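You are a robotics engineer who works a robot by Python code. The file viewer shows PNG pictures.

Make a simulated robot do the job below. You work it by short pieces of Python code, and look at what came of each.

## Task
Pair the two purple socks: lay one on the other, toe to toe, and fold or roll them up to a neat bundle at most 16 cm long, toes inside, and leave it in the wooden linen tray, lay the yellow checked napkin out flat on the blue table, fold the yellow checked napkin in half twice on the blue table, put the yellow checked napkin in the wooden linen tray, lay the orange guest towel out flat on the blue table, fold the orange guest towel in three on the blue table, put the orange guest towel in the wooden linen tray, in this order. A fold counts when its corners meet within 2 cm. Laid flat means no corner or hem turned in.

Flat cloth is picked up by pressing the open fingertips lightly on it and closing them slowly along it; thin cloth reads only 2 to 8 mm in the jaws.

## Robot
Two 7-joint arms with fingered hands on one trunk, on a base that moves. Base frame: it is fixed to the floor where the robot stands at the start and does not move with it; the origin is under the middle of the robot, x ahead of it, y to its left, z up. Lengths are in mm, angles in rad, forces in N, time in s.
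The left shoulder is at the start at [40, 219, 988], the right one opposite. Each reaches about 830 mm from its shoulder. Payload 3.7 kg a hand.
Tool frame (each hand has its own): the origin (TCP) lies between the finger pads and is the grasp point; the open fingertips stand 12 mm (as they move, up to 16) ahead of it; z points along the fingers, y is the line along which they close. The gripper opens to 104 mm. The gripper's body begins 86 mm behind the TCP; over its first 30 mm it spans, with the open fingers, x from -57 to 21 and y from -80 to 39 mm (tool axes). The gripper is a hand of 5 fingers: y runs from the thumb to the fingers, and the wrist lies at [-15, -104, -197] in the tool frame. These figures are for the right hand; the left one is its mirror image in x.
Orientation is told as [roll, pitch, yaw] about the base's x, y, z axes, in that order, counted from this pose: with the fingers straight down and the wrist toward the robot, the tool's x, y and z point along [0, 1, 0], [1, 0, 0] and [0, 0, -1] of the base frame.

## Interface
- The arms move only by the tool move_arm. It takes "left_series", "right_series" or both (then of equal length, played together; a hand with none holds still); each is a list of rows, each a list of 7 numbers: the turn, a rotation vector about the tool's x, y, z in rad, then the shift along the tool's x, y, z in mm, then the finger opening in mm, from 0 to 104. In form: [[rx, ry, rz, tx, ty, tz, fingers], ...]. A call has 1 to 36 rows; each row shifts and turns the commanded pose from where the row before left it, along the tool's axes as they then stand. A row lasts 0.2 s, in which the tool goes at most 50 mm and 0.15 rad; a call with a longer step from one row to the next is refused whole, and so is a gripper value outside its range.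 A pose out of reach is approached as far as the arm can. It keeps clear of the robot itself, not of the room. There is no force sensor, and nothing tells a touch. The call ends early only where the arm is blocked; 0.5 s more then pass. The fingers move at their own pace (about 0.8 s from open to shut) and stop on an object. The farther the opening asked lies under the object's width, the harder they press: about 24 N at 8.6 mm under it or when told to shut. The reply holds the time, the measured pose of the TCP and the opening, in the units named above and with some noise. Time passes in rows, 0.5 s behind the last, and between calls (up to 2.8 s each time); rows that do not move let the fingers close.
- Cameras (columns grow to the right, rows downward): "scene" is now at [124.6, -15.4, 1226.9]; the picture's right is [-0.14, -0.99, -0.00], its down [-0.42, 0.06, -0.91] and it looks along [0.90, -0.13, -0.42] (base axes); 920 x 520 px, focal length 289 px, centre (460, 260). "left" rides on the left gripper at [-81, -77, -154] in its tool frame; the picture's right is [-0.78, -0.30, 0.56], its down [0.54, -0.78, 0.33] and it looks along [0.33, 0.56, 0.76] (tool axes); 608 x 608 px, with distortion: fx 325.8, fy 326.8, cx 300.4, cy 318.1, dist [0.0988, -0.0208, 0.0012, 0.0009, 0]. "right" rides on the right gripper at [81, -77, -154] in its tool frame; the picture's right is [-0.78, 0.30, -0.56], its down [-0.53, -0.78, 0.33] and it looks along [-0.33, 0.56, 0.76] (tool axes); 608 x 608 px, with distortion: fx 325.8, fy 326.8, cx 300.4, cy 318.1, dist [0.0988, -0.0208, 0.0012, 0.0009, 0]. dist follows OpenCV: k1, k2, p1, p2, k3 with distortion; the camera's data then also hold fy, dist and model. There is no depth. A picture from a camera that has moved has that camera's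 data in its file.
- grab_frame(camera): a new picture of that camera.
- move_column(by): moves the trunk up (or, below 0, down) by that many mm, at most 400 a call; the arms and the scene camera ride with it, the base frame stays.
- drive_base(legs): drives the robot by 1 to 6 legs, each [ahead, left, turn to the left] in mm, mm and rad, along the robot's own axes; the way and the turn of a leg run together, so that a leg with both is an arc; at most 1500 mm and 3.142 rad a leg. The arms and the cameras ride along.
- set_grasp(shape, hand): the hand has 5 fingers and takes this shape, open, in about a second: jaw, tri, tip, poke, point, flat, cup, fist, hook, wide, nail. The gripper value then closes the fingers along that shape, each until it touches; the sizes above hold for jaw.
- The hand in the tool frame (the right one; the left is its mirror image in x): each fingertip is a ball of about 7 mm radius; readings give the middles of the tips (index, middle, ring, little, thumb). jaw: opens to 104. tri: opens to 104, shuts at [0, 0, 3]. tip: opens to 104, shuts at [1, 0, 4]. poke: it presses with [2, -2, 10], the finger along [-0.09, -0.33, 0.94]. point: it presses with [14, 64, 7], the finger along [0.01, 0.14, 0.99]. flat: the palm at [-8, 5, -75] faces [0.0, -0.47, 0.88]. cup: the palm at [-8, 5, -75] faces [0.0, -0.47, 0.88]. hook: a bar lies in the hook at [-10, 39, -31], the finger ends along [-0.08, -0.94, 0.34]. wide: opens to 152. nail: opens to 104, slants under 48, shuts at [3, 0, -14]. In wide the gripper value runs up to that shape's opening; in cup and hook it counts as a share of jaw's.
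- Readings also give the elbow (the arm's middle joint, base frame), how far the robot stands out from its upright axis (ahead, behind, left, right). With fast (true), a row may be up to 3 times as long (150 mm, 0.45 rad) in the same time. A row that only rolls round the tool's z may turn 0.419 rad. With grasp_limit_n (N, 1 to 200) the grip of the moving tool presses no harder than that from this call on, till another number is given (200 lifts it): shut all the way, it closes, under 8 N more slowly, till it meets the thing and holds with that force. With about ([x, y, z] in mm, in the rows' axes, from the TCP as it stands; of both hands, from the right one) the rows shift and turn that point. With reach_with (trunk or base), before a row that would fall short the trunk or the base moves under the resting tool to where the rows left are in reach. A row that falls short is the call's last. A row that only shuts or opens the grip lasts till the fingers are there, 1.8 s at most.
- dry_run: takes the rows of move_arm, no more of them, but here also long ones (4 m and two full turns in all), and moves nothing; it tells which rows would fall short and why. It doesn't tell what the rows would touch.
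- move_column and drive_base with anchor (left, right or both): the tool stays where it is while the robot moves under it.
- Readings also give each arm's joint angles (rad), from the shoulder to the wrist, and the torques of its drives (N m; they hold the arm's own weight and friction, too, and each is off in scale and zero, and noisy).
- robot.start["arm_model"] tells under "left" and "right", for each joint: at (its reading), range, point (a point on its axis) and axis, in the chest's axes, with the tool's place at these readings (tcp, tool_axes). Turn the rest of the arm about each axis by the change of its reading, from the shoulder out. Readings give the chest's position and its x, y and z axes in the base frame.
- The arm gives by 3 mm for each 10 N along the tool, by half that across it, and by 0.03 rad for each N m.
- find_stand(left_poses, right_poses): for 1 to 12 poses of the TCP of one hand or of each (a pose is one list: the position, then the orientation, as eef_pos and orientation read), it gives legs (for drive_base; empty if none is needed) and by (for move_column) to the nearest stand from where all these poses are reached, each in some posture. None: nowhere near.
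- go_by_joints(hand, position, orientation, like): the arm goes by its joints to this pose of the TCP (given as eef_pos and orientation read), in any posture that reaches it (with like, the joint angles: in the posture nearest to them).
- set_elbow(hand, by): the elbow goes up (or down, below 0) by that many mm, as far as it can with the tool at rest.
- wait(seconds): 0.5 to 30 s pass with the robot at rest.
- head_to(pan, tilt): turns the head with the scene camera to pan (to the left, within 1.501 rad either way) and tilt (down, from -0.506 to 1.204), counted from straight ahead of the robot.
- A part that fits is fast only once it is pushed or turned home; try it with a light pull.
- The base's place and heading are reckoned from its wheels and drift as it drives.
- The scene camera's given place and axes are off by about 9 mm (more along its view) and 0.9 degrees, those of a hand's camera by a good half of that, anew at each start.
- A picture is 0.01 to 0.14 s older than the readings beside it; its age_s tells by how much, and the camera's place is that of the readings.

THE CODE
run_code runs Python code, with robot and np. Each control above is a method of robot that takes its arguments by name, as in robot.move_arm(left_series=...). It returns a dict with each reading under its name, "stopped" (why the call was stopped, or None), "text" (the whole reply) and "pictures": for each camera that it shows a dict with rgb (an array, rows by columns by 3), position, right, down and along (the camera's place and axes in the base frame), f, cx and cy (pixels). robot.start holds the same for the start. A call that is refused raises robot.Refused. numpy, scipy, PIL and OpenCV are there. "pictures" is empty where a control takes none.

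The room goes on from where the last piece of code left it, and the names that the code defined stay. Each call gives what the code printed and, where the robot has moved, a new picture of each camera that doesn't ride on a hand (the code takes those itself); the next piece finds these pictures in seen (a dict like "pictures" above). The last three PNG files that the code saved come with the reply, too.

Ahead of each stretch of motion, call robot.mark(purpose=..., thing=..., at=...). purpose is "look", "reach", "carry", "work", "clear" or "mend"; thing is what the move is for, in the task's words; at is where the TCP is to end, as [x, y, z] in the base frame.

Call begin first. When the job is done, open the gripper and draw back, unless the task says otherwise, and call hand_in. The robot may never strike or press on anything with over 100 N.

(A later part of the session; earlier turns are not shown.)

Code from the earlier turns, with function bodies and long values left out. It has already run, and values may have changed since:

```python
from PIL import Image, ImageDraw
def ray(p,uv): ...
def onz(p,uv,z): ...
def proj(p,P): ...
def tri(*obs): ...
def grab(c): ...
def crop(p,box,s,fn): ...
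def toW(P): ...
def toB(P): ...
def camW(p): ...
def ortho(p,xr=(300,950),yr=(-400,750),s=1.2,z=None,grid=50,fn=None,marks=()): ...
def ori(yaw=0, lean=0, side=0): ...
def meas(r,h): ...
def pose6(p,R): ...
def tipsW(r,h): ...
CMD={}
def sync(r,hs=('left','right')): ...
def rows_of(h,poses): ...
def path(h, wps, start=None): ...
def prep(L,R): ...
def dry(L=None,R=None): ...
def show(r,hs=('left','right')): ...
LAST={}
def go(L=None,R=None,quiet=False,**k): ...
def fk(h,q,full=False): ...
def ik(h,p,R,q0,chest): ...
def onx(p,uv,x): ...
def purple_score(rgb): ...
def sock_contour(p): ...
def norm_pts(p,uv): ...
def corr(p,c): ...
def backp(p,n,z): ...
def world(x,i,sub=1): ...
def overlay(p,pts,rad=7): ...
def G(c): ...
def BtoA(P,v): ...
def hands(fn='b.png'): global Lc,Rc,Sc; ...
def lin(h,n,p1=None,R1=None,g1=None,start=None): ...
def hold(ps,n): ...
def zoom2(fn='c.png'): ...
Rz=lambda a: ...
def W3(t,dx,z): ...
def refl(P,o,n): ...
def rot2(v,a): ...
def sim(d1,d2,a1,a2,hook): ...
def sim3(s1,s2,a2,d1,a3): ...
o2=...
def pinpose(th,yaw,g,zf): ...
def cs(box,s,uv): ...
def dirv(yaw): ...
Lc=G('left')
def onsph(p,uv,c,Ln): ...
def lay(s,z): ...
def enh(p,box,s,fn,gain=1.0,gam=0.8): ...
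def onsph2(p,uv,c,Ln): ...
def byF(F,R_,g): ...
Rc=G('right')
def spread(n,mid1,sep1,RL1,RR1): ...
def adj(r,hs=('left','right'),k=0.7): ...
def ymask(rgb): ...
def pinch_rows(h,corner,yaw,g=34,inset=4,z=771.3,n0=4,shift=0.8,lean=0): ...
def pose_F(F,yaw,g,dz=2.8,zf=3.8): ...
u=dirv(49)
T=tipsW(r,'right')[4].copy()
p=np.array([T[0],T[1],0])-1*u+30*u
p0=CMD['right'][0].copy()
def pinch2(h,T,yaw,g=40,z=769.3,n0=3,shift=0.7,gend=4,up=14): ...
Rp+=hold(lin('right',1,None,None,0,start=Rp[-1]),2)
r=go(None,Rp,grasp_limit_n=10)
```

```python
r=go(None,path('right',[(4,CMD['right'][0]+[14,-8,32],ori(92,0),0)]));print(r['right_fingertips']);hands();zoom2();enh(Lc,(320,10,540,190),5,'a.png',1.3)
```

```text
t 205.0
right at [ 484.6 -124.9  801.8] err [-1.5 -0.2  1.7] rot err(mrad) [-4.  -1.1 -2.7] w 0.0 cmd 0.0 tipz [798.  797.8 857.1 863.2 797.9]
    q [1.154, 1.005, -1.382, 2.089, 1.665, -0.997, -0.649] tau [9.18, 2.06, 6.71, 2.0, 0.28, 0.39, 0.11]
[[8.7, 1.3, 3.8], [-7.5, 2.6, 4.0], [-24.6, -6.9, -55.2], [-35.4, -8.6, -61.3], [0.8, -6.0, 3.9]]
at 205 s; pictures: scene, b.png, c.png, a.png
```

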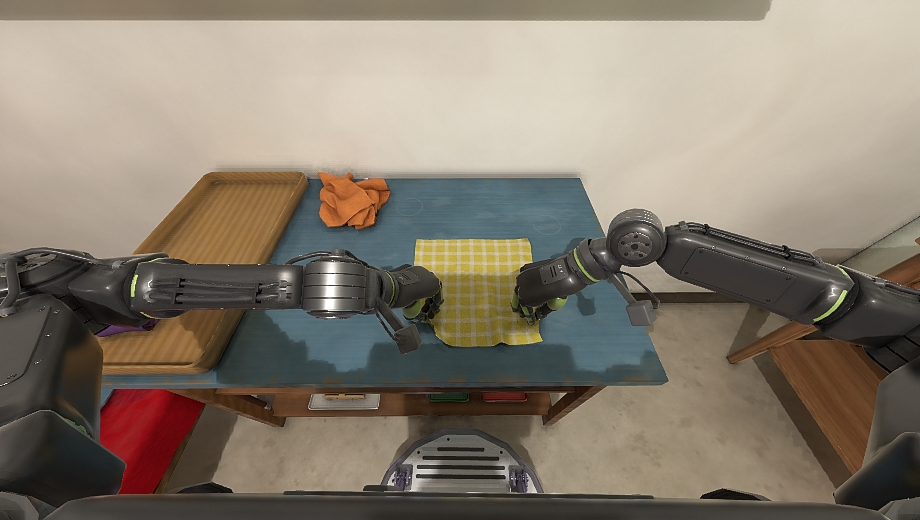

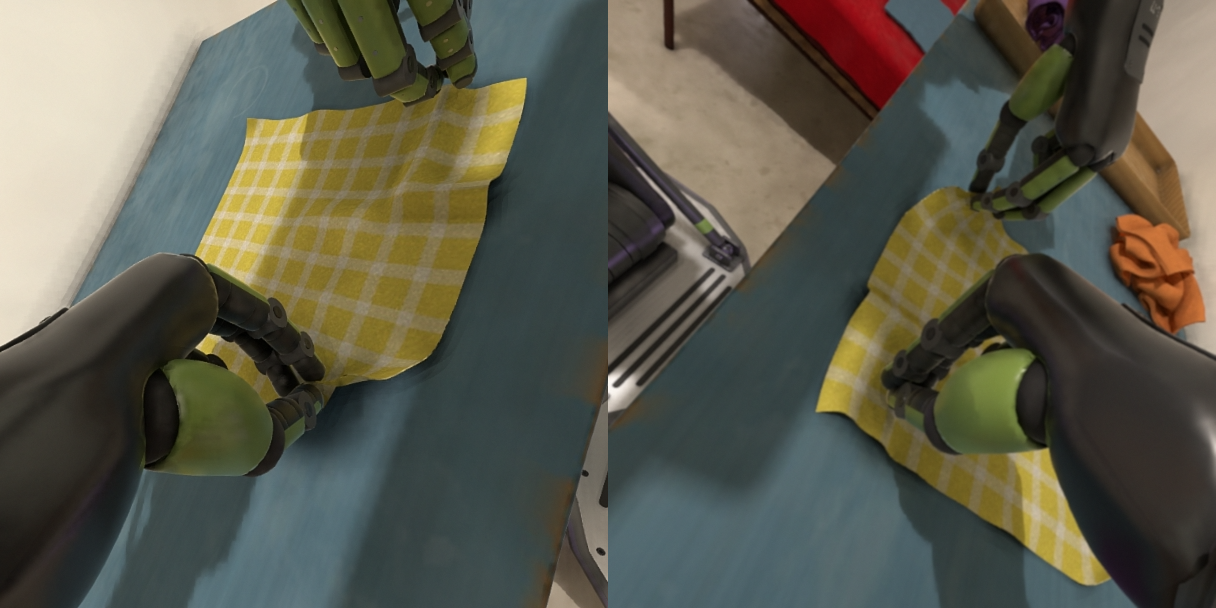

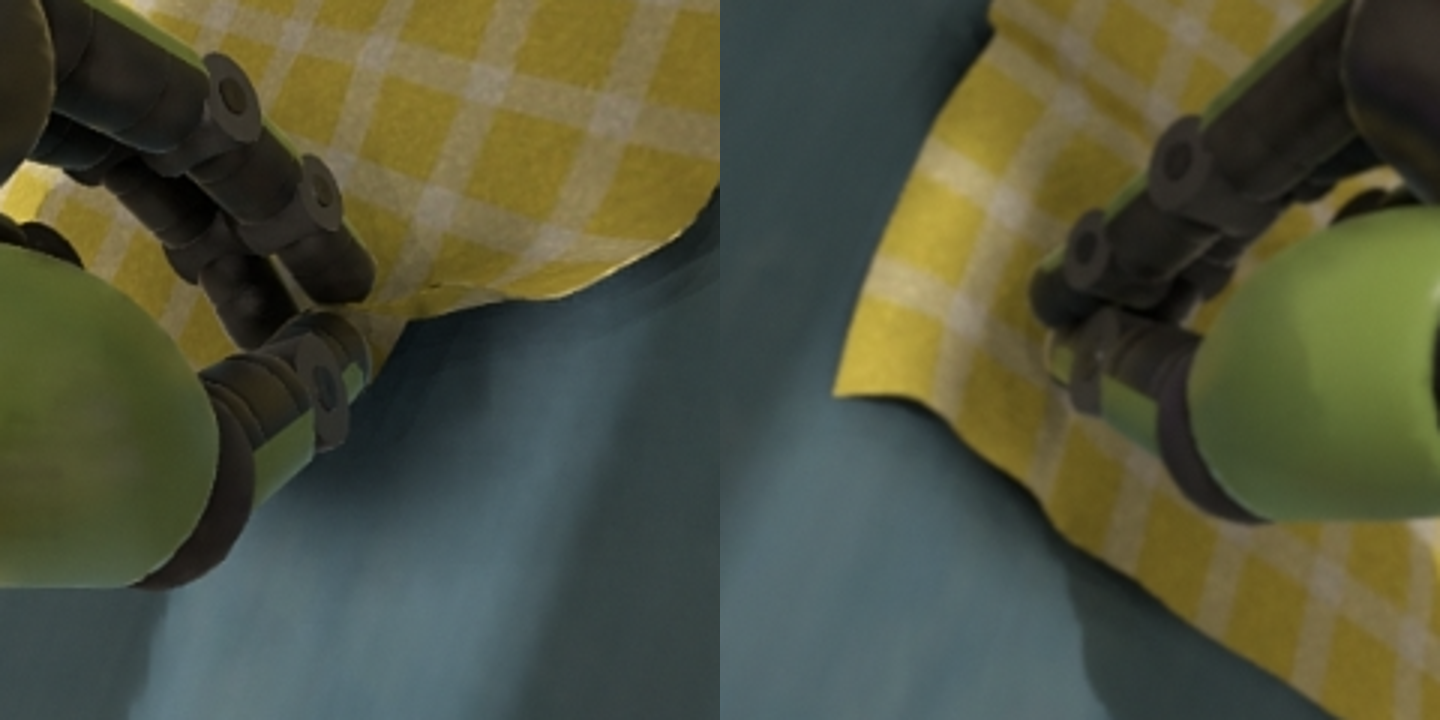

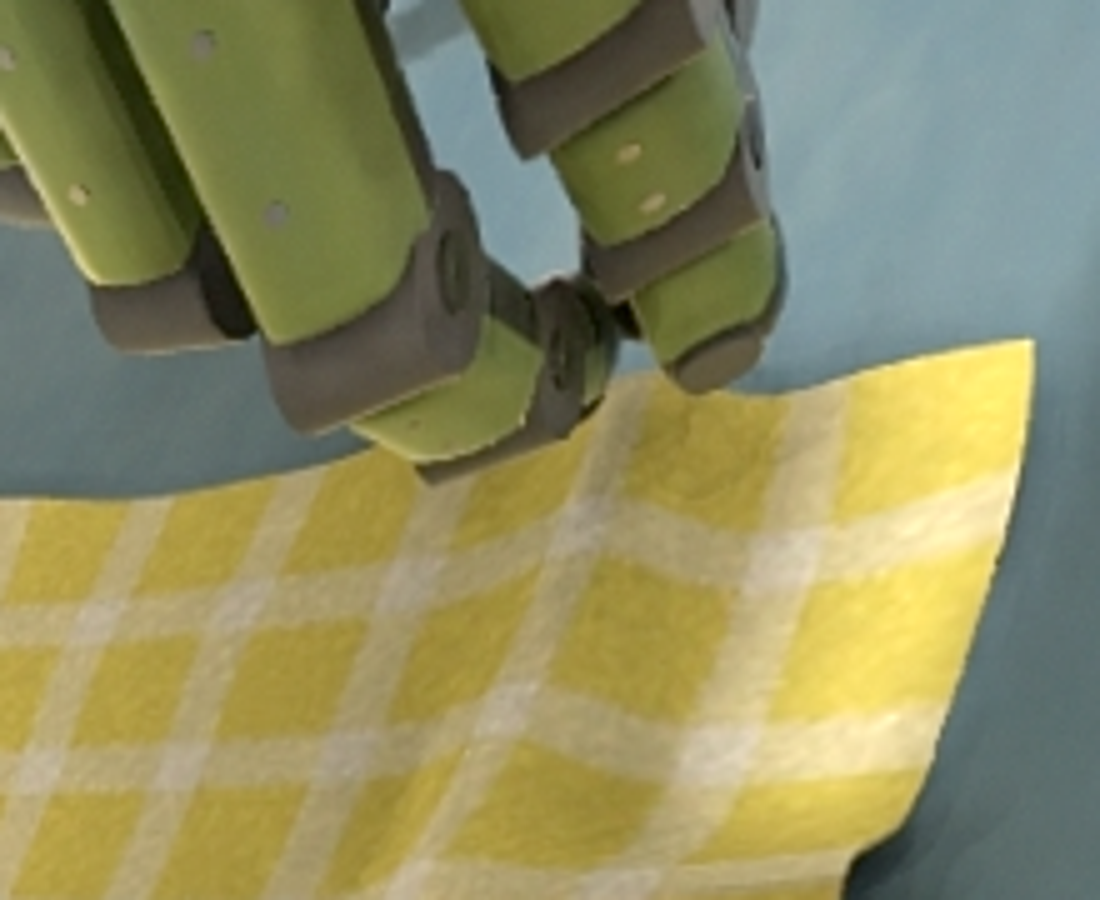

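```python
import inspect
hands()
Image.fromarray(Sc['rgb']).resize((1840,1040),Image.BICUBIC).save('c.png')
ortho(Sc,xr=(380,800),yr=(-260,220),s=2,z=762,fn='a.png',grid=20)
```

```text
at 208 s; pictures: b.png, c.png, a.png
```

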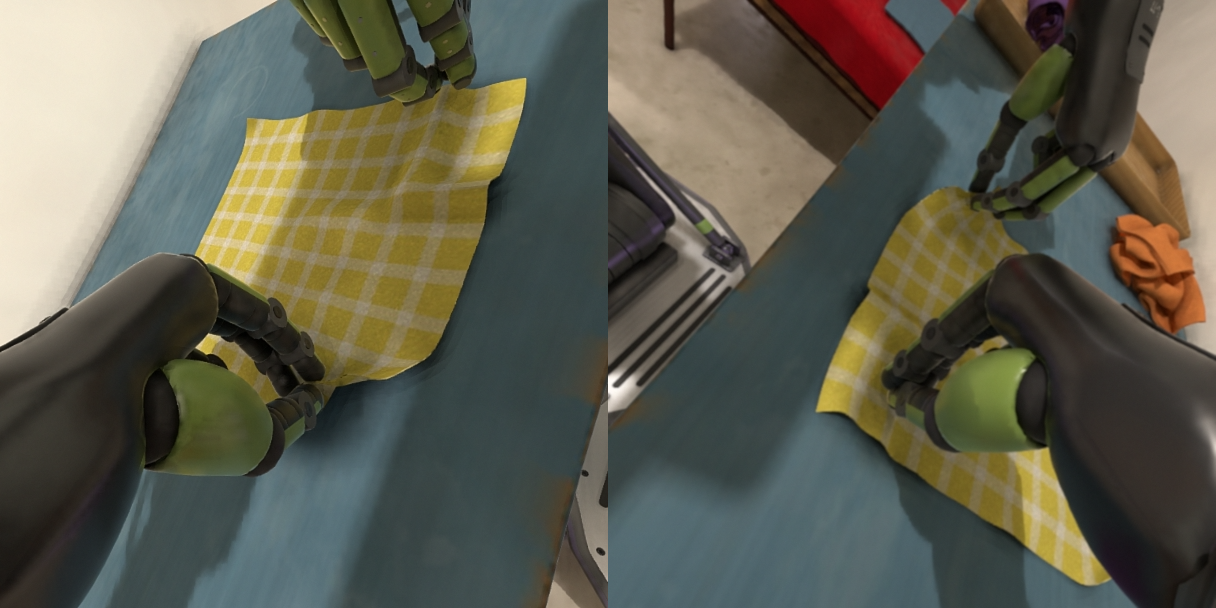

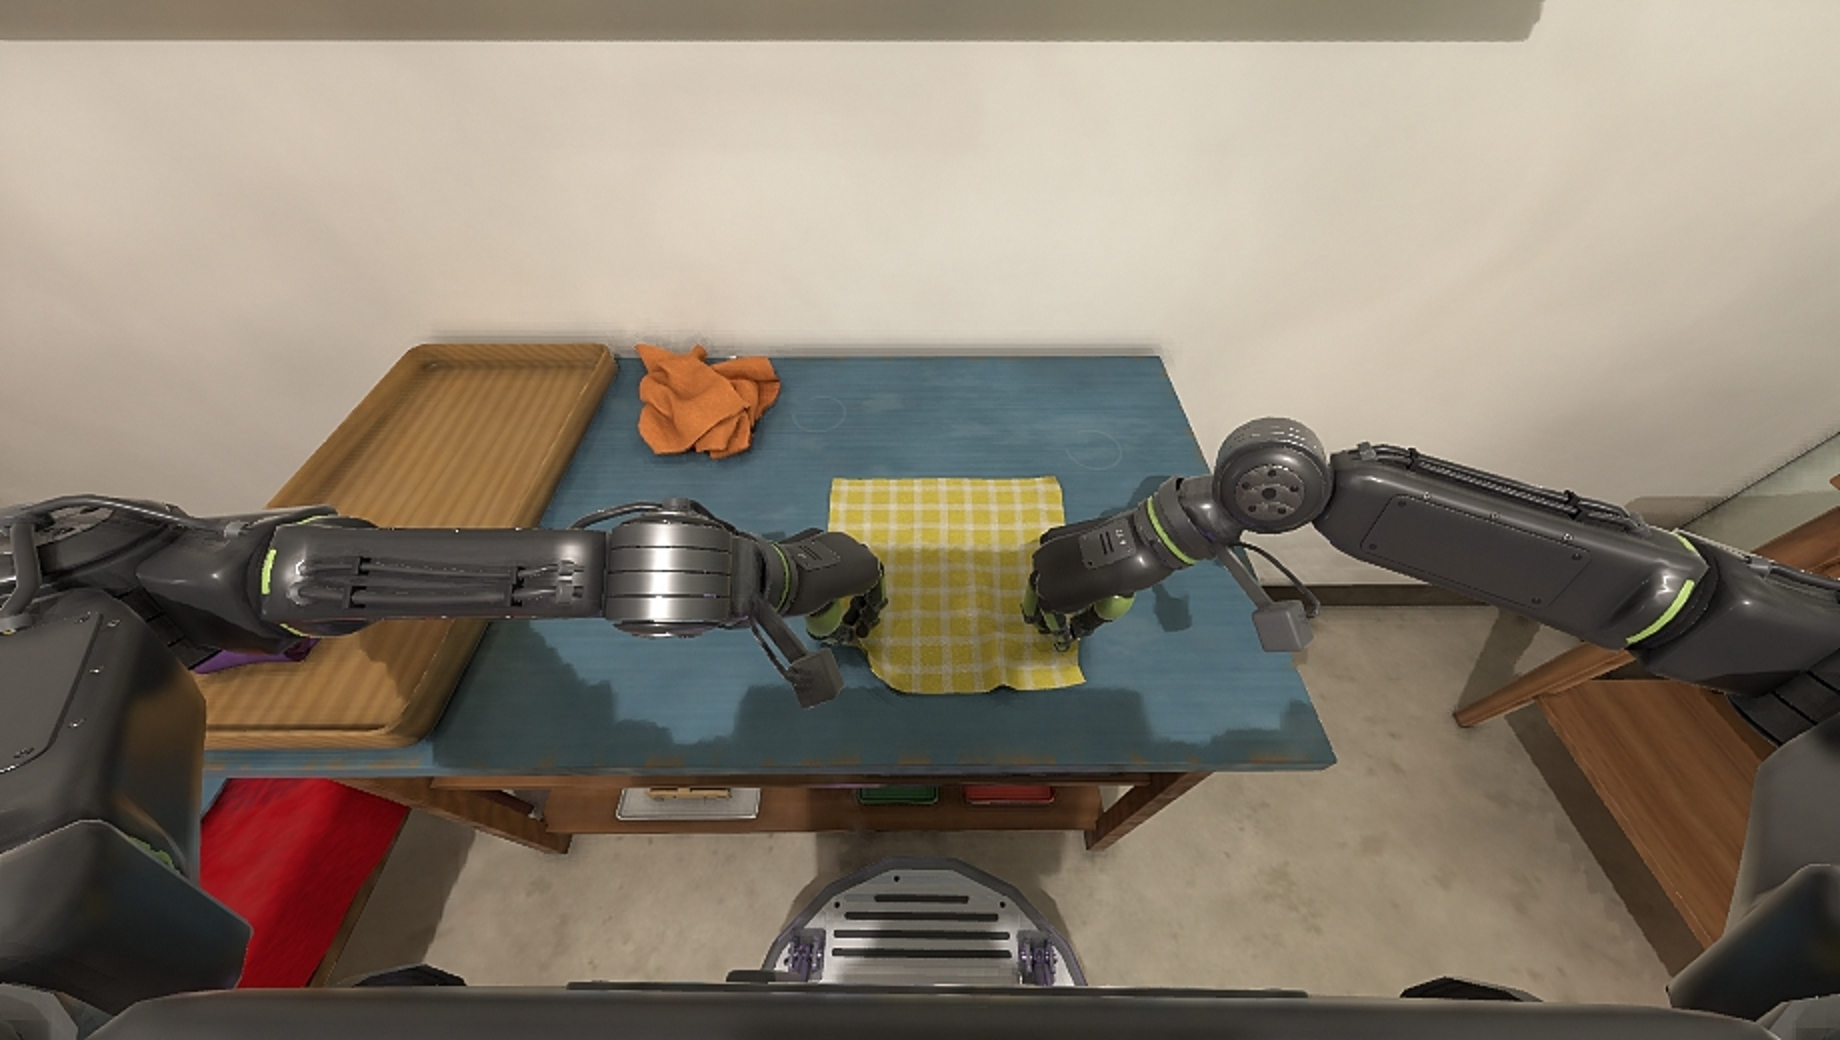

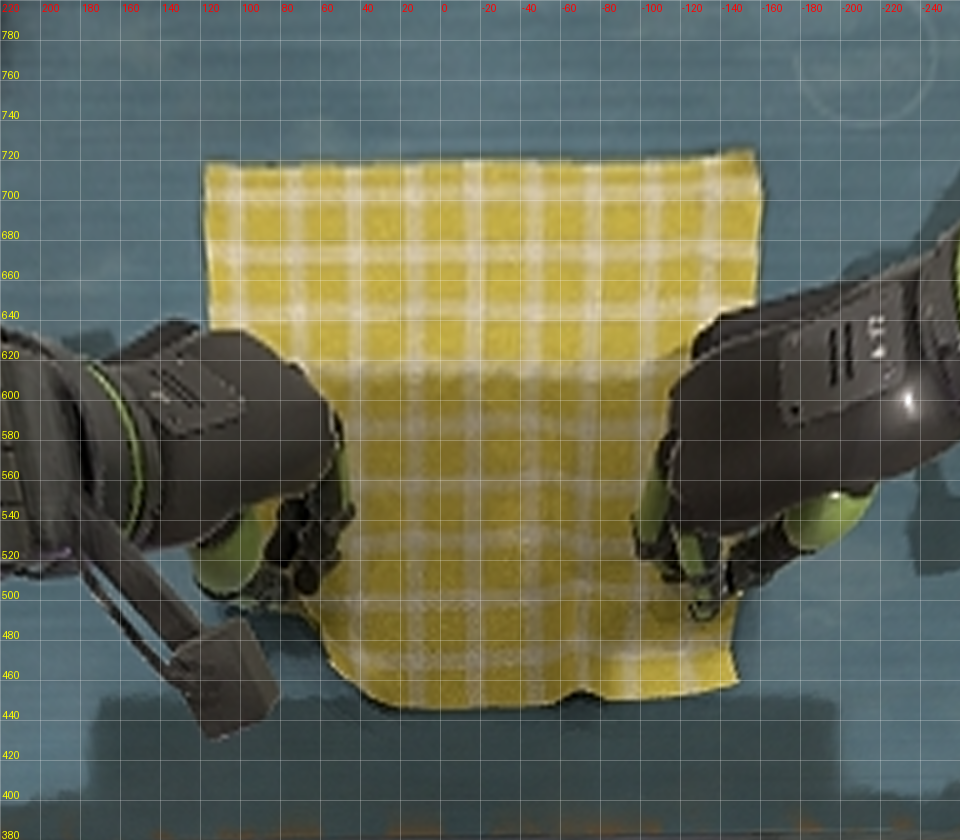

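```python
bL=(420,40,560,220); bR=(180,340,320,520)
A=Image.fromarray(Lc['rgb']).crop(bL).resize((700,900),Image.BICUBIC);B=Image.fromarray(Rc['rgb']).crop(bR).resize((700,900),Image.BICUBIC)
Image.fromarray(np.clip((np.hstack([np.array(A),np.array(B)])/255.)**0.75*255,0,255).astype(np.uint8)).save('a.png')
print(tri((Lc,(526,78)),(Rc,(209,411))))
print(tri((Lc,(526,78)),(Rc,(209,411)),(Sc,(542.5,341))))
print(Lc['position'],Rc['position'])
r=LAST['r']
print(tipsW(r,'right'),tipsW(r,'left'))
print(np.array(r['right_fingertips']))
```

```text
(array([ 456.4, -150.2,  762.4]), [0.9, 0.9])
(array([ 456.6, -149.8,  762.4]), [1.2, 0.7, 0.8])
[385.5  56.6 947.3] [ 407.3 -198.4  952.9]
[[ 475.9 -123.9  798. ]
 [ 492.1 -122.1  797.8]
 [ 509.4 -130.8  857.1]
 [ 520.2 -132.1  863.2]
 [ 484.  -131.   797.9]] [[488.4  61.  797.5]
 [499.4  74.5 798.1]
 [501.1  95.8 866.2]
 [508.1 105.2 870.4]
 [483.5  74.4 798.9]]
[[  8.7   1.3   3.8]
 [ -7.5   2.6   4. ]
 [-24.6  -6.9 -55.2]
 [-35.4  -8.6 -61.3]
 [  0.8  -6.    3.9]]
at 208 s; pictures: a.png
```

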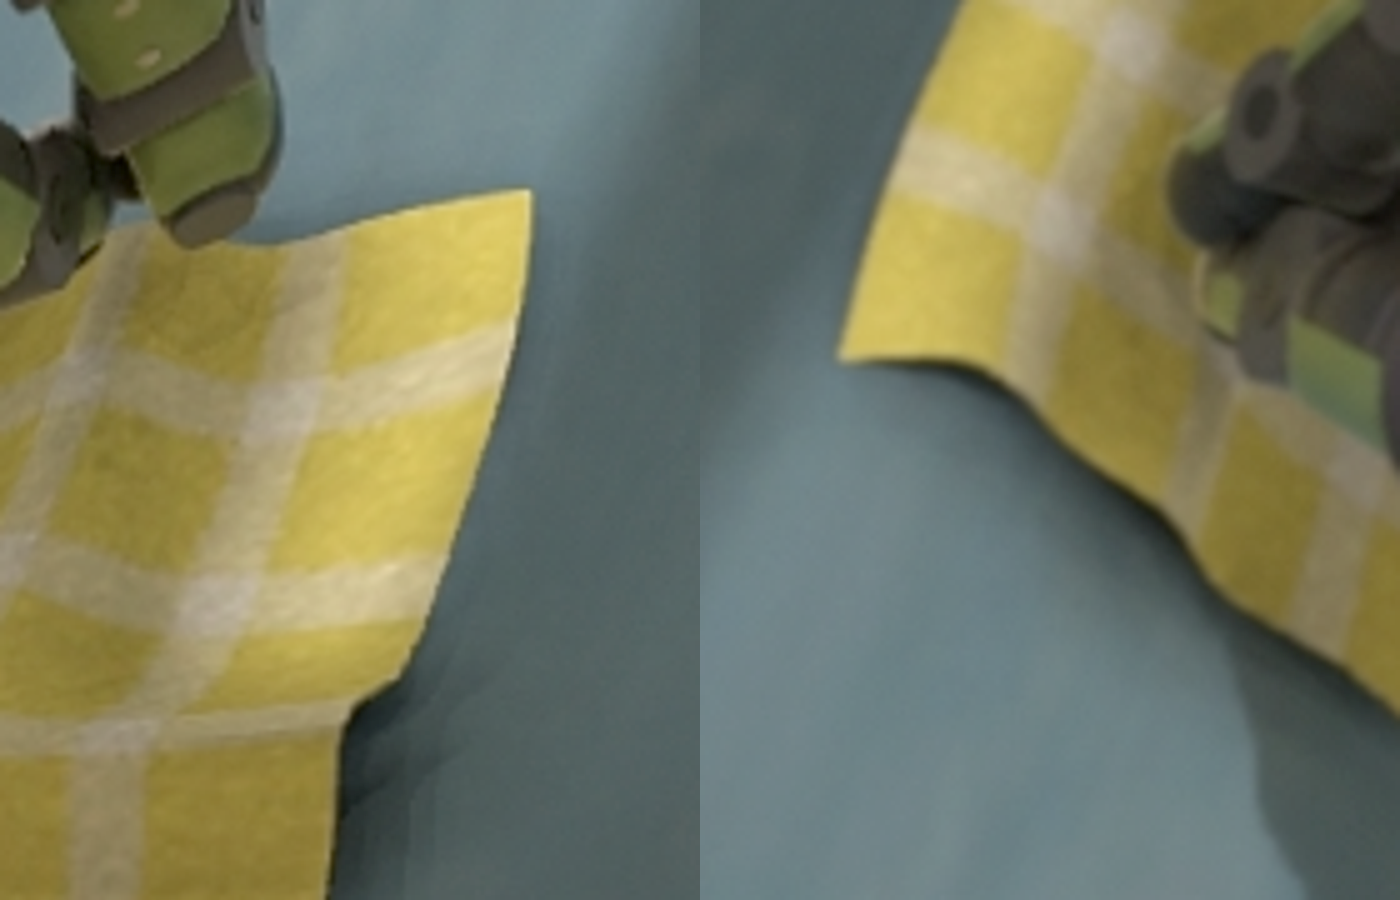

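```python
for a,b in [((485,87),(249,425)),((446,85.6),(276,447)),((524,109),(219,374))]:
    print(tri((Lc,a),(Rc,b)))
o2([Lc,Rc],(430,560),(-180,-40),763,s=5,grid=10)
```

```text
(array([ 478.8, -147.4,  765.6]), [2.9, 2.9])
(array([ 501.3, -151.2,  768.9]), [0.8, 0.8])
(array([ 450.9, -128.8,  761.8]), [1.2, 1.2])
at 208 s; pictures: a.png
```

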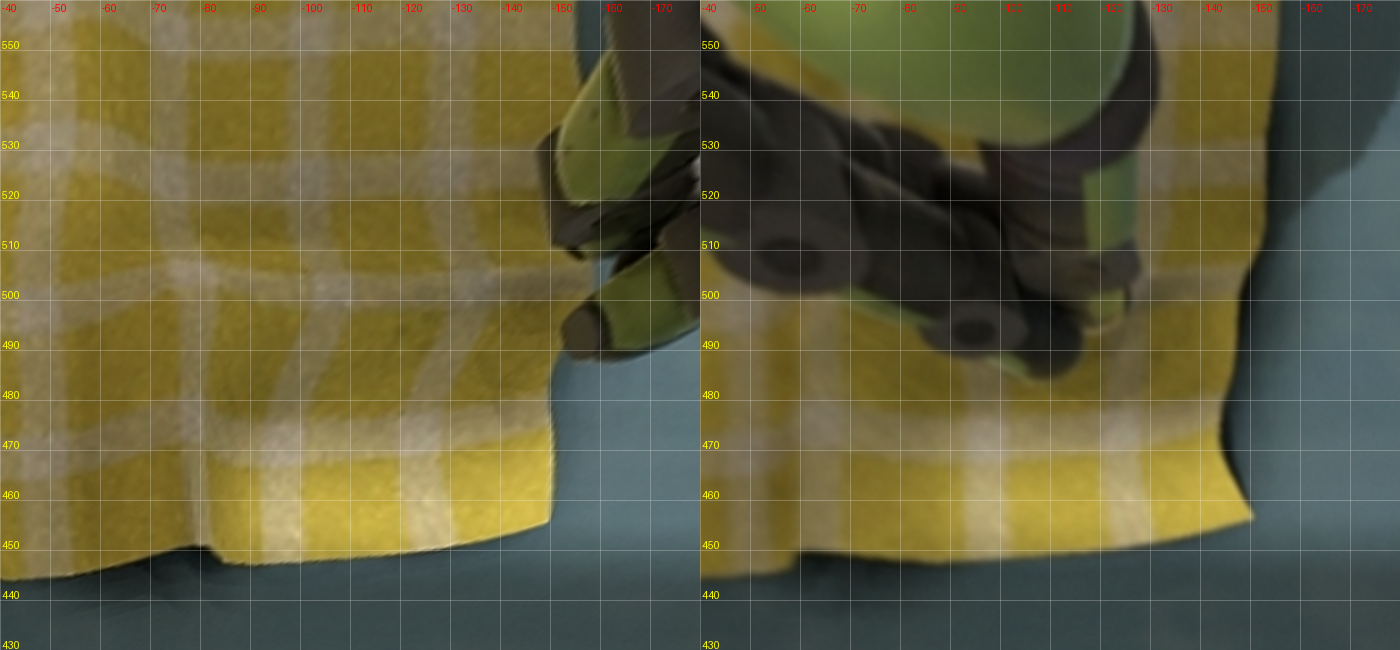

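```python
print(tri((Lc,(490,182)),(Rc,(260,290))))
adj(LAST['r'],('right',))
def byT(T,R_,g): return np.array(T,float)-R_@[0.5,-(7+g/2),3]
Rq=ori(42,25);g=30
P=path('right',[(5,byT((432,-76,790),ori(58,17),g),ori(58,17),g),(4,byT((429,-70,769.5),Rq,g),Rq,g)])
P+=lin('right',4,byT((461,-70,768.6),Rq,g),None,g,start=P[-1])
d=dry(R=P)
print(np.round([p[0] for p in P]))
```

```text
(array([445.8, -70.5, 776.5]), [0.0, 0.0])
right_series 13 max step 21.1 max turn 0.132
every row is in reach
right fingertips at the last pose, as now bent (base frame): [[632.0, -697.0, 777.0], [640.0, -712.0, 778.0], [614.0, -740.0, 836.0], [616.0, -752.0, 840.0], [631.0, -707.0, 775.0]]
[[ 478. -114.  801.]
 [ 467.  -97.  801.]
 [ 456.  -80.  800.]
 [ 447.  -65.  800.]
 [ 443.  -59.  799.]
 [ 443.  -59.  796.]
 [ 443.  -58.  791.]
 [ 443.  -58.  785.]
 [ 443.  -58.  782.]
 [ 451.  -58.  781.]
 [ 459.  -58.  781.]
 [ 467.  -58.  781.]
 [ 475.  -58.  781.]]
at 210 s; pictures: scene
```

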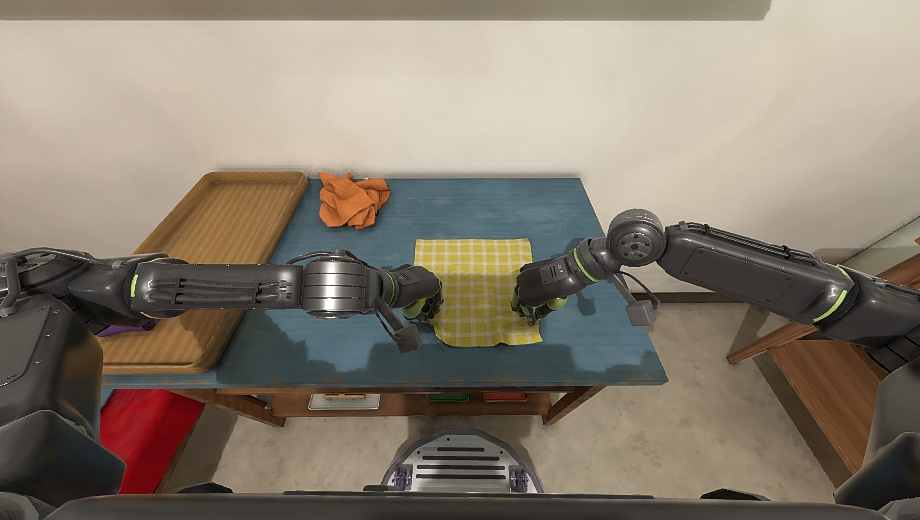

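```python
robot.mark(purpose='reach',thing='yellow checked napkin (near hem, toward its right corner)',at=list(toB(P[-1][0])))
r=go(R=P)
print(tipsW(r,'right'))
hands()
enh(Lc,(380,40,608,300),4,'a.png')
```

```text
t 213.1
right at [474.9 -58.4 781.1] err [-0.3 -0.5  0.5] rot err(mrad) [ 0.4 -0.5  3. ] w 28.7 cmd 30.0 tipz [787.2 787.9 827.6 833.  769.2]
    q [0.436, 0.963, -1.155, 2.438, 0.005, -0.782, 0.881] tau [5.01, 3.94, 4.53, 2.52, -0.53, 0.23, -0.12]
[[ 485.7  -36.8  787.2]
 [ 497.   -50.7  787.9]
 [ 470.3  -96.8  827.6]
 [ 473.6 -107.2  833. ]
 [ 460.3  -70.6  769.2]]
at 213 s; pictures: scene, b.png, a.png
```

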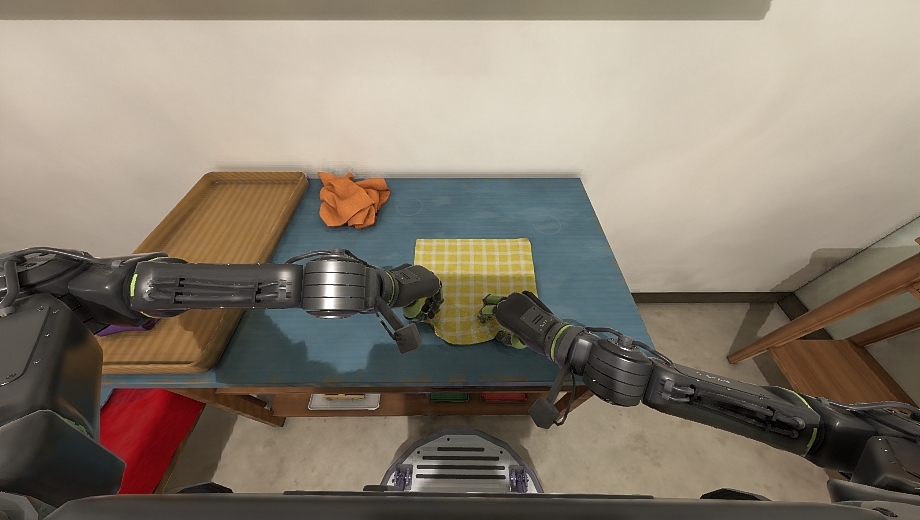

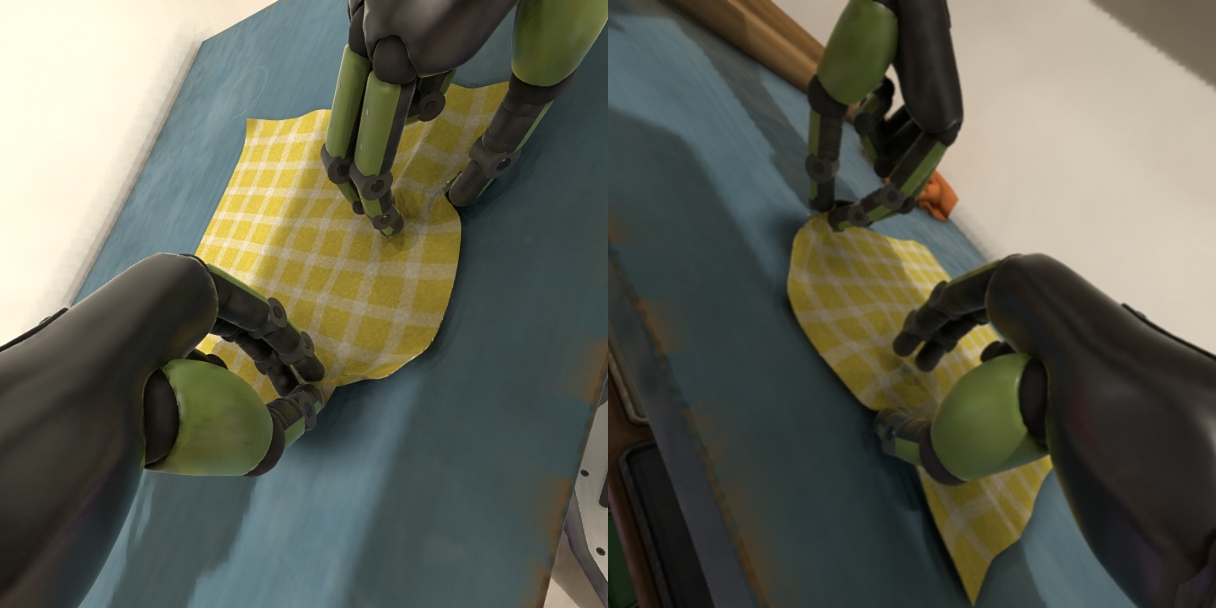

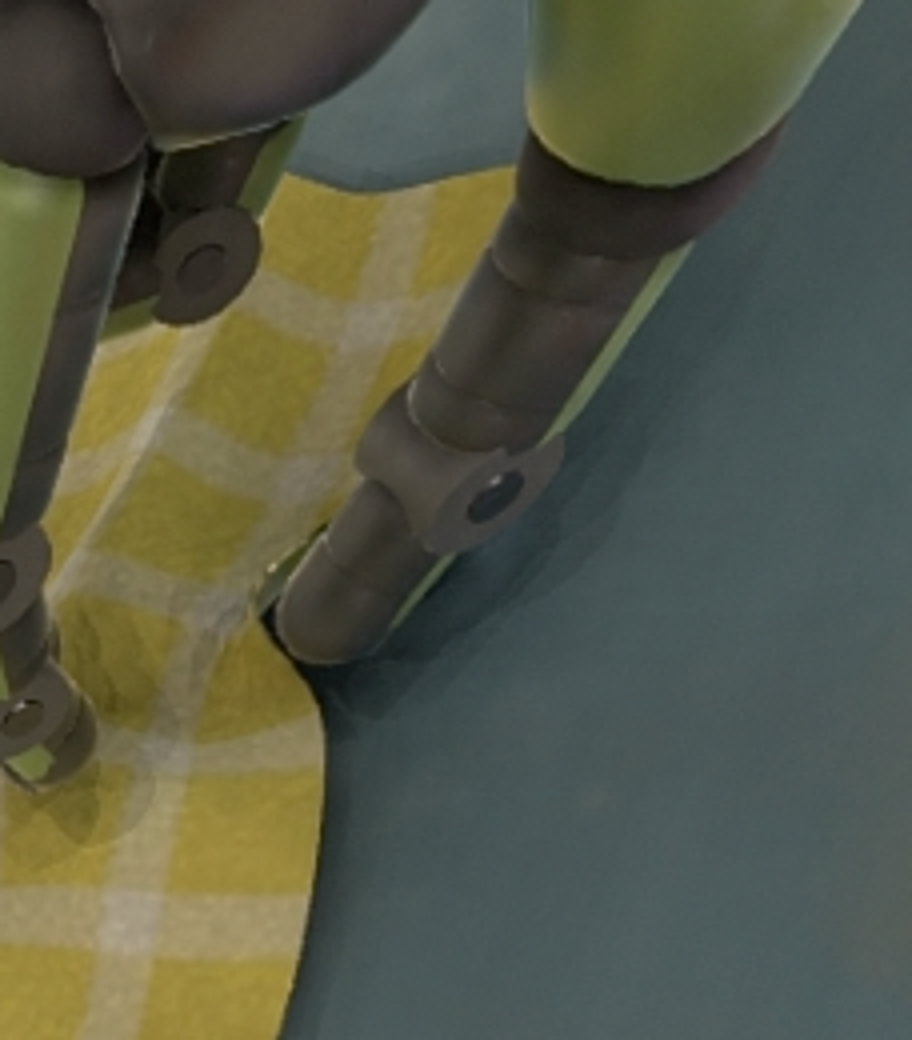

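```python
enh(Rc,(190,280,390,560),4,'a.png',gain=1.6)
print(proj(Lc,tipsW(r,'right')),proj(Rc,tipsW(r,'right')))
o2([Lc,Rc],(420,560),(-170,0),775,s=4,grid=10,fn='c.png',marks=tipsW(r,'right')[[0,1,4]])
```

```text
[[393.3 222.3]
 [384.8 200.5]
 [444.8  59. ]
 [443.8  29.6]
 [466.8 188.9]] [[296.6 345.5]
 [319.8 360.7]
 [408.7 405.7]
 [437.2 418.6]
 [283.6 424.2]]
at 213 s; pictures: a.png, c.png
```

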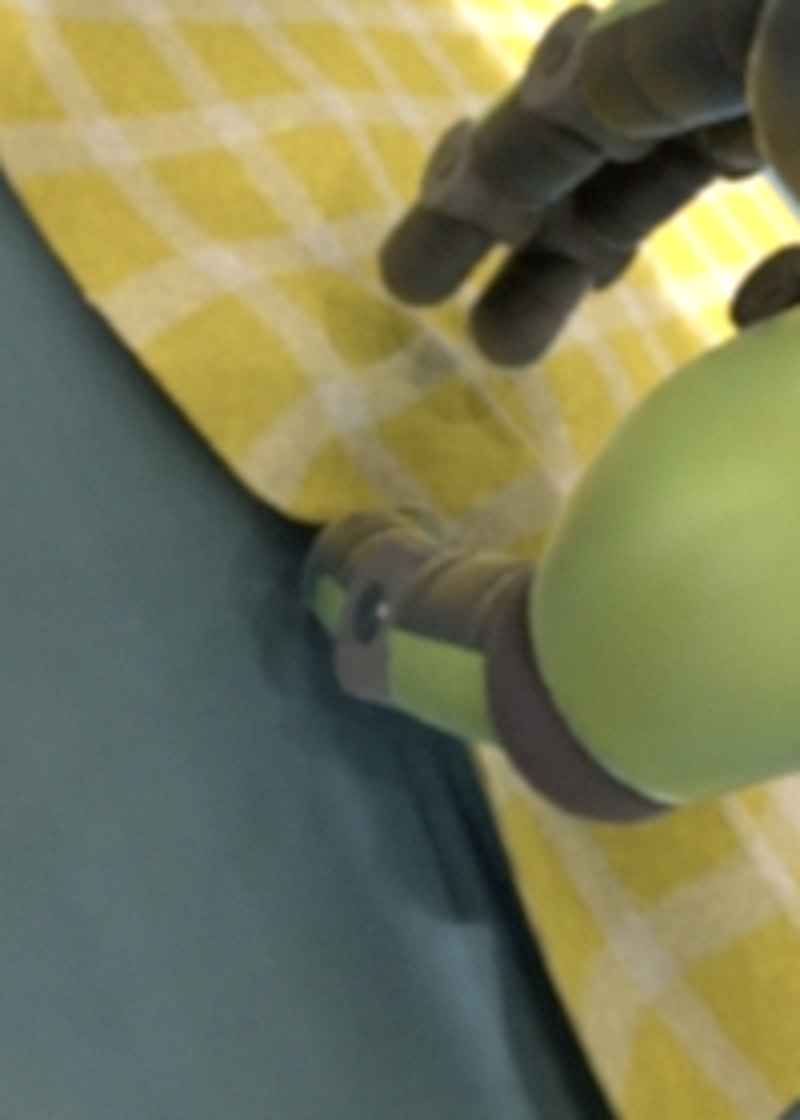

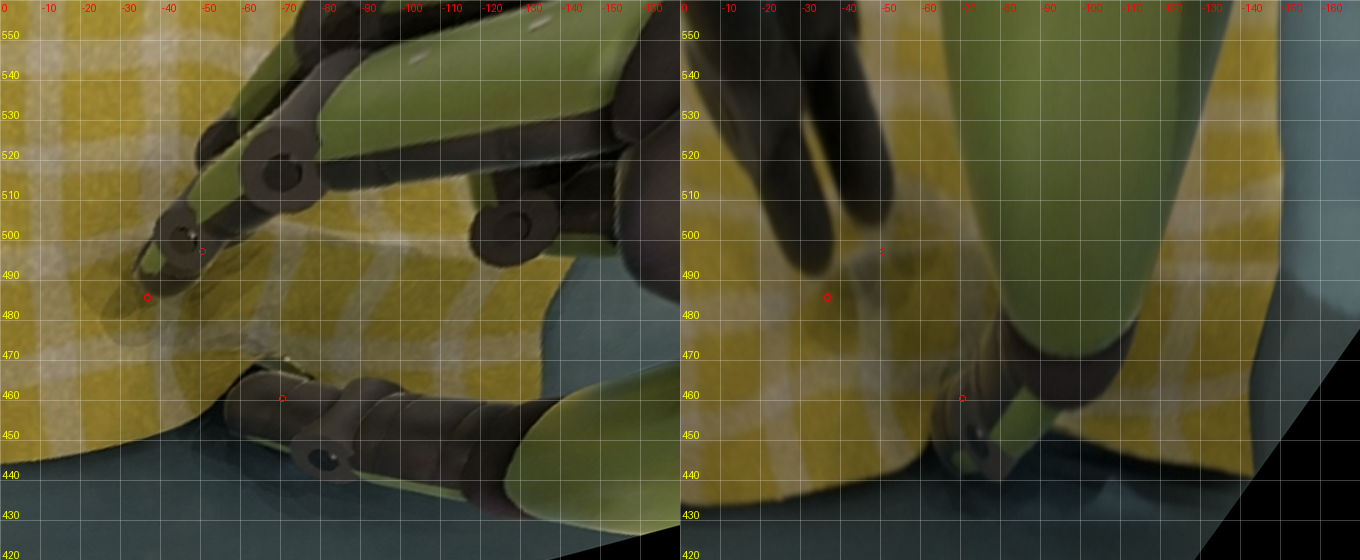

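```python
g=58;Rh=ori(10,6)
P=path('right',[(3,byT((438,-74,772),ori(38,22),34),ori(38,22),34),(5,byT((436,-138,778),Rh,g),Rh,g)])
d=dry(R=P)
robot.mark(purpose='reach',thing='yellow checked napkin (near right corner)',at=list(toB(P[-1][0])))
if 'short' not in d['text']:
    r=go(R=P);print(tipsW(r,'right'));hands()
    o2([Lc,Rc],(420,560),(-180,-10),763,s=4,grid=10,fn='c.png',marks=tipsW(r,'right')[[0,1,4]])
```

```text
right_series 8 max step 19.7 max turn 0.112
right hand would fall short: row 4, 5, 6 (row 4: joint 4 at its end (1 is at the shoulder); short by 8.0 mm and 0.122 rad; the last pose is in reach with the trunk moved by 50.0 mm; with reach_with the robot looks for a place from which the rows are in reach)
right fingertips at the last pose, as now bent (base frame): [[629.0, -769.0, 783.0], [626.0, -786.0, 783.0], [589.0, -797.0, 838.0], [586.0, -807.0, 845.0], [584.0, -770.0, 779.0]]
at 213 s; pictures: scene
```

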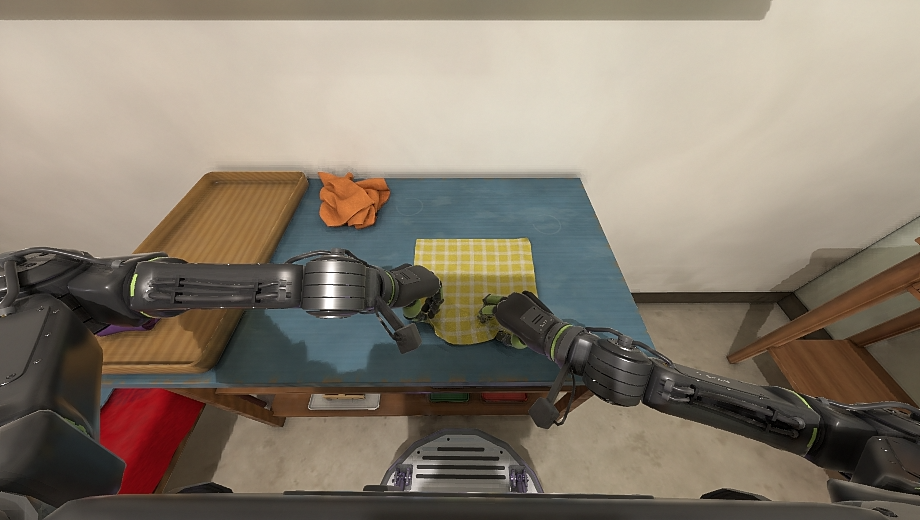

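```python
g=58;Rh=ori(12,5)
for wp in [[(2,byT((447,-74,772),ori(42,19),36),ori(42,19),36),(3,byT((442,-108,779),ori(32,8),50),ori(32,8),50),(3,byT((438,-138,778),Rh,g),Rh,g)]]:
    P=path('right',wp)
    d=dry(R=P)
robot.mark(purpose='reach',thing='yellow checked napkin (near right corner)',at=list(toB(P[-1][0])))
if 'short' not in d['text']:
    r=go(R=P);print(tipsW(r,'right'));hands()
    o2([Lc,Rc],(420,560),(-180,-10),763,s=4,grid=10,fn='c.png',marks=tipsW(r,'right')[[0,1,4]])
```

```text
right_series 8 max step 15.2 max turn 0.118
right hand would fall short: row 7 (row 7: joint 4 at its end (1 is at the shoulder); short by 16.0 mm and 0.122 rad; the last pose is in reach with the trunk moved by 50.0 mm; with reach_with the robot looks for a place from which the rows are in reach)
right fingertips at the last pose, as now bent (base frame): [[631.0, -767.0, 782.0], [629.0, -785.0, 782.0], [593.0, -797.0, 838.0], [590.0, -807.0, 845.0], [587.0, -770.0, 779.0]]
at 213 s; pictures: scene
```

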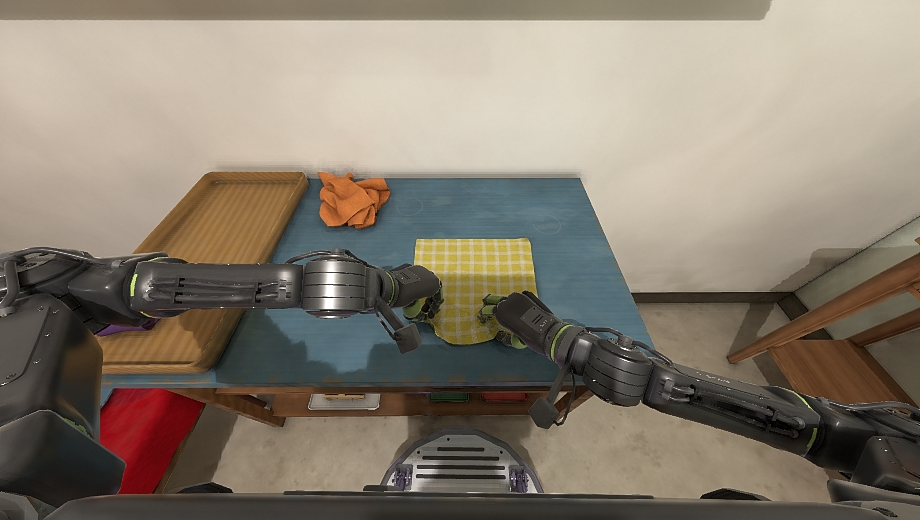

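```python
robot.mark(purpose='reach',thing='yellow checked napkin (near right corner)',at=list(toB(P[-1][0])))
r=robot.move_column(by=40,anchor='both');print(r['stopped']);LAST['r']=r
for h in ('left','right'): print(h,meas(r,h)[0],CMD[h][0],meas(r,h)[2])
g=58;Rh=ori(10,5)
P=path('right',[(2,byT((445,-74,772),ori(40,19),36),ori(40,19),36),(3,byT((440,-108,779),ori(28,9),50),ori(28,9),50),(3,byT((437,-138,778),Rh,g),Rh,g)])
d=dry(R=P)
if 'short' not in d['text']:
    r=go(R=P);print(tipsW(r,'right'));hands()
    o2([Lc,Rc],(420,560),(-180,-10),763,s=4,grid=10,fn='c.png',marks=tipsW(r,'right')[[0,1,4]])
```

```text
None
left [487.4  72.8 800.3] [488.1  72.4 801.3] 6.7
right [475.2 -58.4 781.2] [475.2 -57.9 780.6] 29.0
right_series 8 max step 14.9 max turn 0.107
every row is in reach
right fingertips at the last pose, as now bent (base frame): [[630.0, -769.0, 782.0], [627.0, -787.0, 782.0], [591.0, -797.0, 838.0], [587.0, -808.0, 845.0], [585.0, -771.0, 779.0]]
t 216.5
right at [ 473.6 -132.5  782.9] err [ 1.4 -0.2 -1.2] rot err(mrad) [2.5 2.8 0.7] w 57.9 cmd 58.0 tipz [782.  782.4 836.5 843.1 775.9]
    q [0.422, 0.86, -1.077, 2.459, 0.117, -1.452, 1.126] tau [6.02, 3.31, 4.8, 3.66, -0.72, 0.22, -0.02]
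[[ 507.8 -117.7  782. ]
 [ 511.1 -135.6  782.4]
 [ 466.8 -159.6  836.5]
 [ 466.2 -169.9  843.1]
 [ 437.8 -139.3  775.9]]
at 217 s; pictures: scene, b.png, c.png
```

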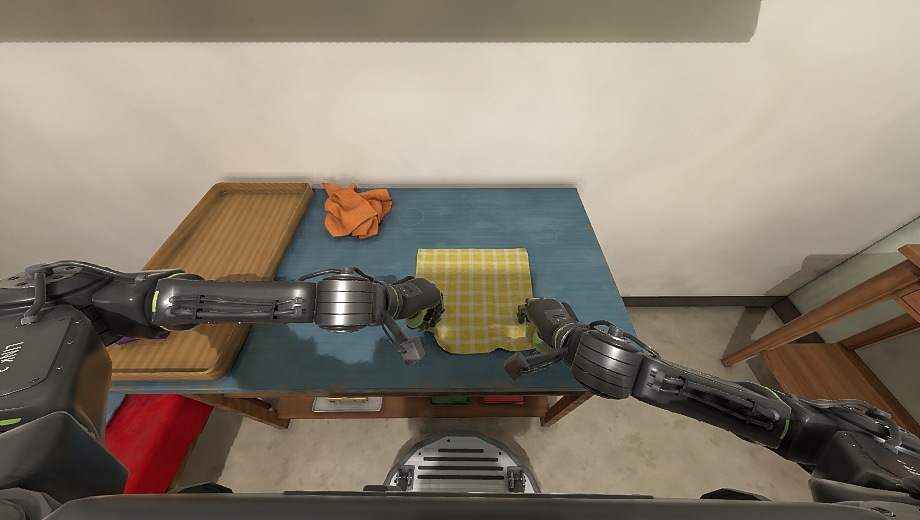

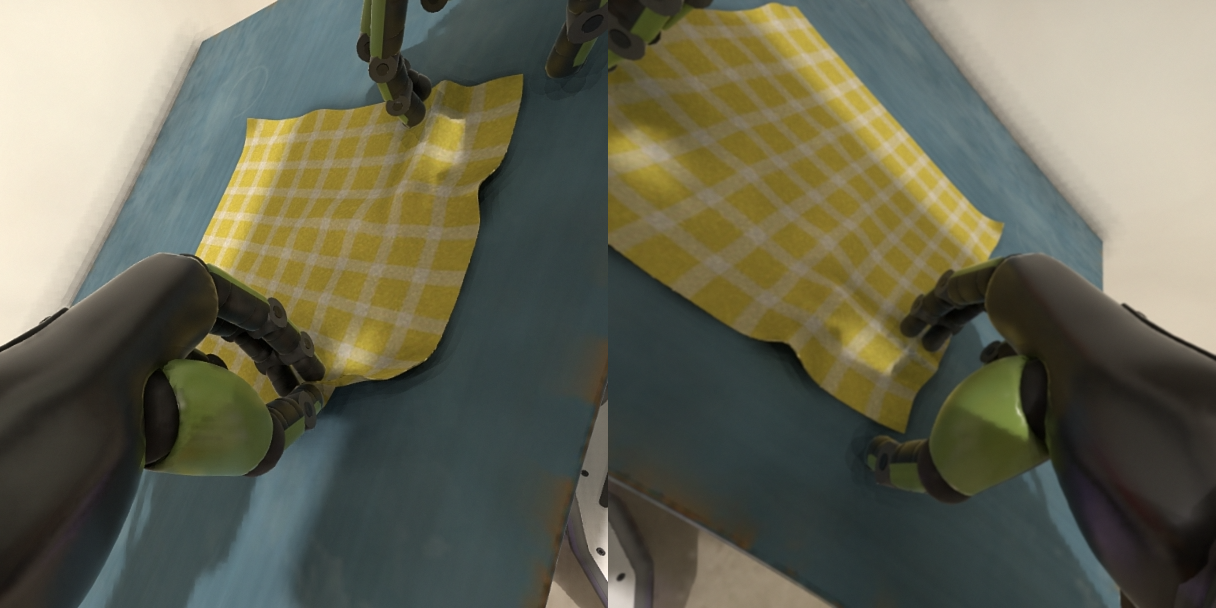

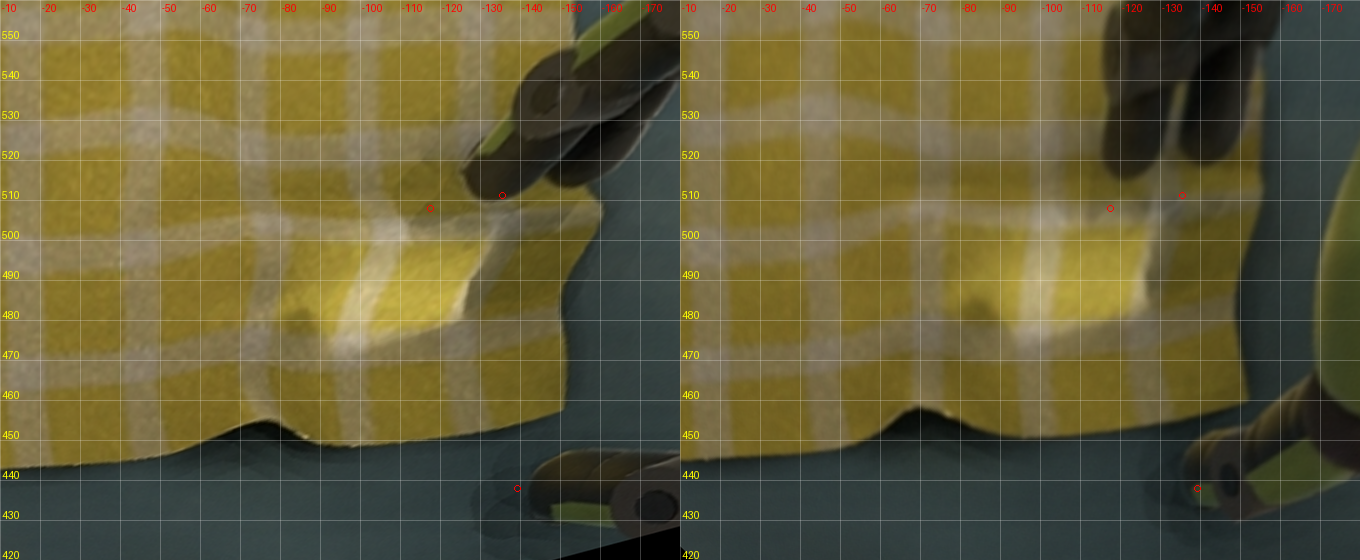

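```python
print(np.array(r['right_fingertips']))
adj(r,('right',))
tp=np.array(r['right_fingertips']);zf=tp[:2,2].mean();zt=tp[4,2];print(zf,zt)
def tipF(g): return np.array([0.5,7+g/2,np.interp(g,[0,30,58],[3.9,4.3,zf])])
def tipT(g): return np.array([0.5,-7-g/2,np.interp(g,[0,30,58],[3.9,3.2,zt])])
def poseFT(F,yaw,g,zT):
    a=tipF(g);b=tipT(g)
    ln=np.degrees(np.arcsin(np.clip((F[2]-zT+(a[2]-b[2]))/(14+g),-.6,.6)));R_=ori(yaw,ln)
    return np.array(F,float)-R_@a,R_,g
F=np.array([519.,-132,769.2])
q=poseFT(F,8,58,768.0)
P=path('right',[(2,q[0]+[0,0,7],q[1],58),(3,q[0],q[1],58)])
for g in np.linspace(58,30,8)[1:]: P.append(poseFT(F+[-(58-g)*0.1,0,0],8,g,768.0))
d=dry(R=P)
robot.mark(purpose='reach',thing='yellow checked napkin (near right corner)',at=list(toB(P[-1][0])))
if 'short' not in d['text']:
    r=go(R=P);print(tipsW(r,'right'));hands()
    enh(Lc,(340,20,560,240),4,'a.png')
```

```text
[[  8.6  36.1   4. ]
 [ -9.6  36.2   3.6]
 [-25.4  -6.8 -54.5]
 [-35.4  -8.6 -61.3]
 [ -0.5 -36.9   3.9]]
3.8 3.9
right_series 12 max step 6.6 max turn 0.040
every row is in reach
right fingertips at the last pose, as now bent (base frame): [[663.0, -782.0, 771.0], [659.0, -800.0, 771.0], [611.0, -807.0, 827.0], [608.0, -817.0, 834.0], [589.0, -777.0, 768.0]]
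t 219.2
right at [ 493.7 -135.5  774.6] err [-0.6  0.   2.3] rot err(mrad) [-2.   0.   0.3] w 29.6 cmd 30.0 tipz [772.2 771.1 828.7 835.4 770.5]
    q [0.464, 0.829, -1.068, 2.367, 0.176, -1.44, 1.119] tau [5.29, 4.55, 4.27, 2.96, -0.54, 0.18, -0.01]
[[ 514.2 -125.   772.2]
 [ 516.8 -140.7  771.1]
 [ 487.7 -161.9  828.7]
 [ 487.  -172.1  835.4]
 [ 472.  -139.1  770.5]]
at 219 s; pictures: scene, b.png, a.png
```

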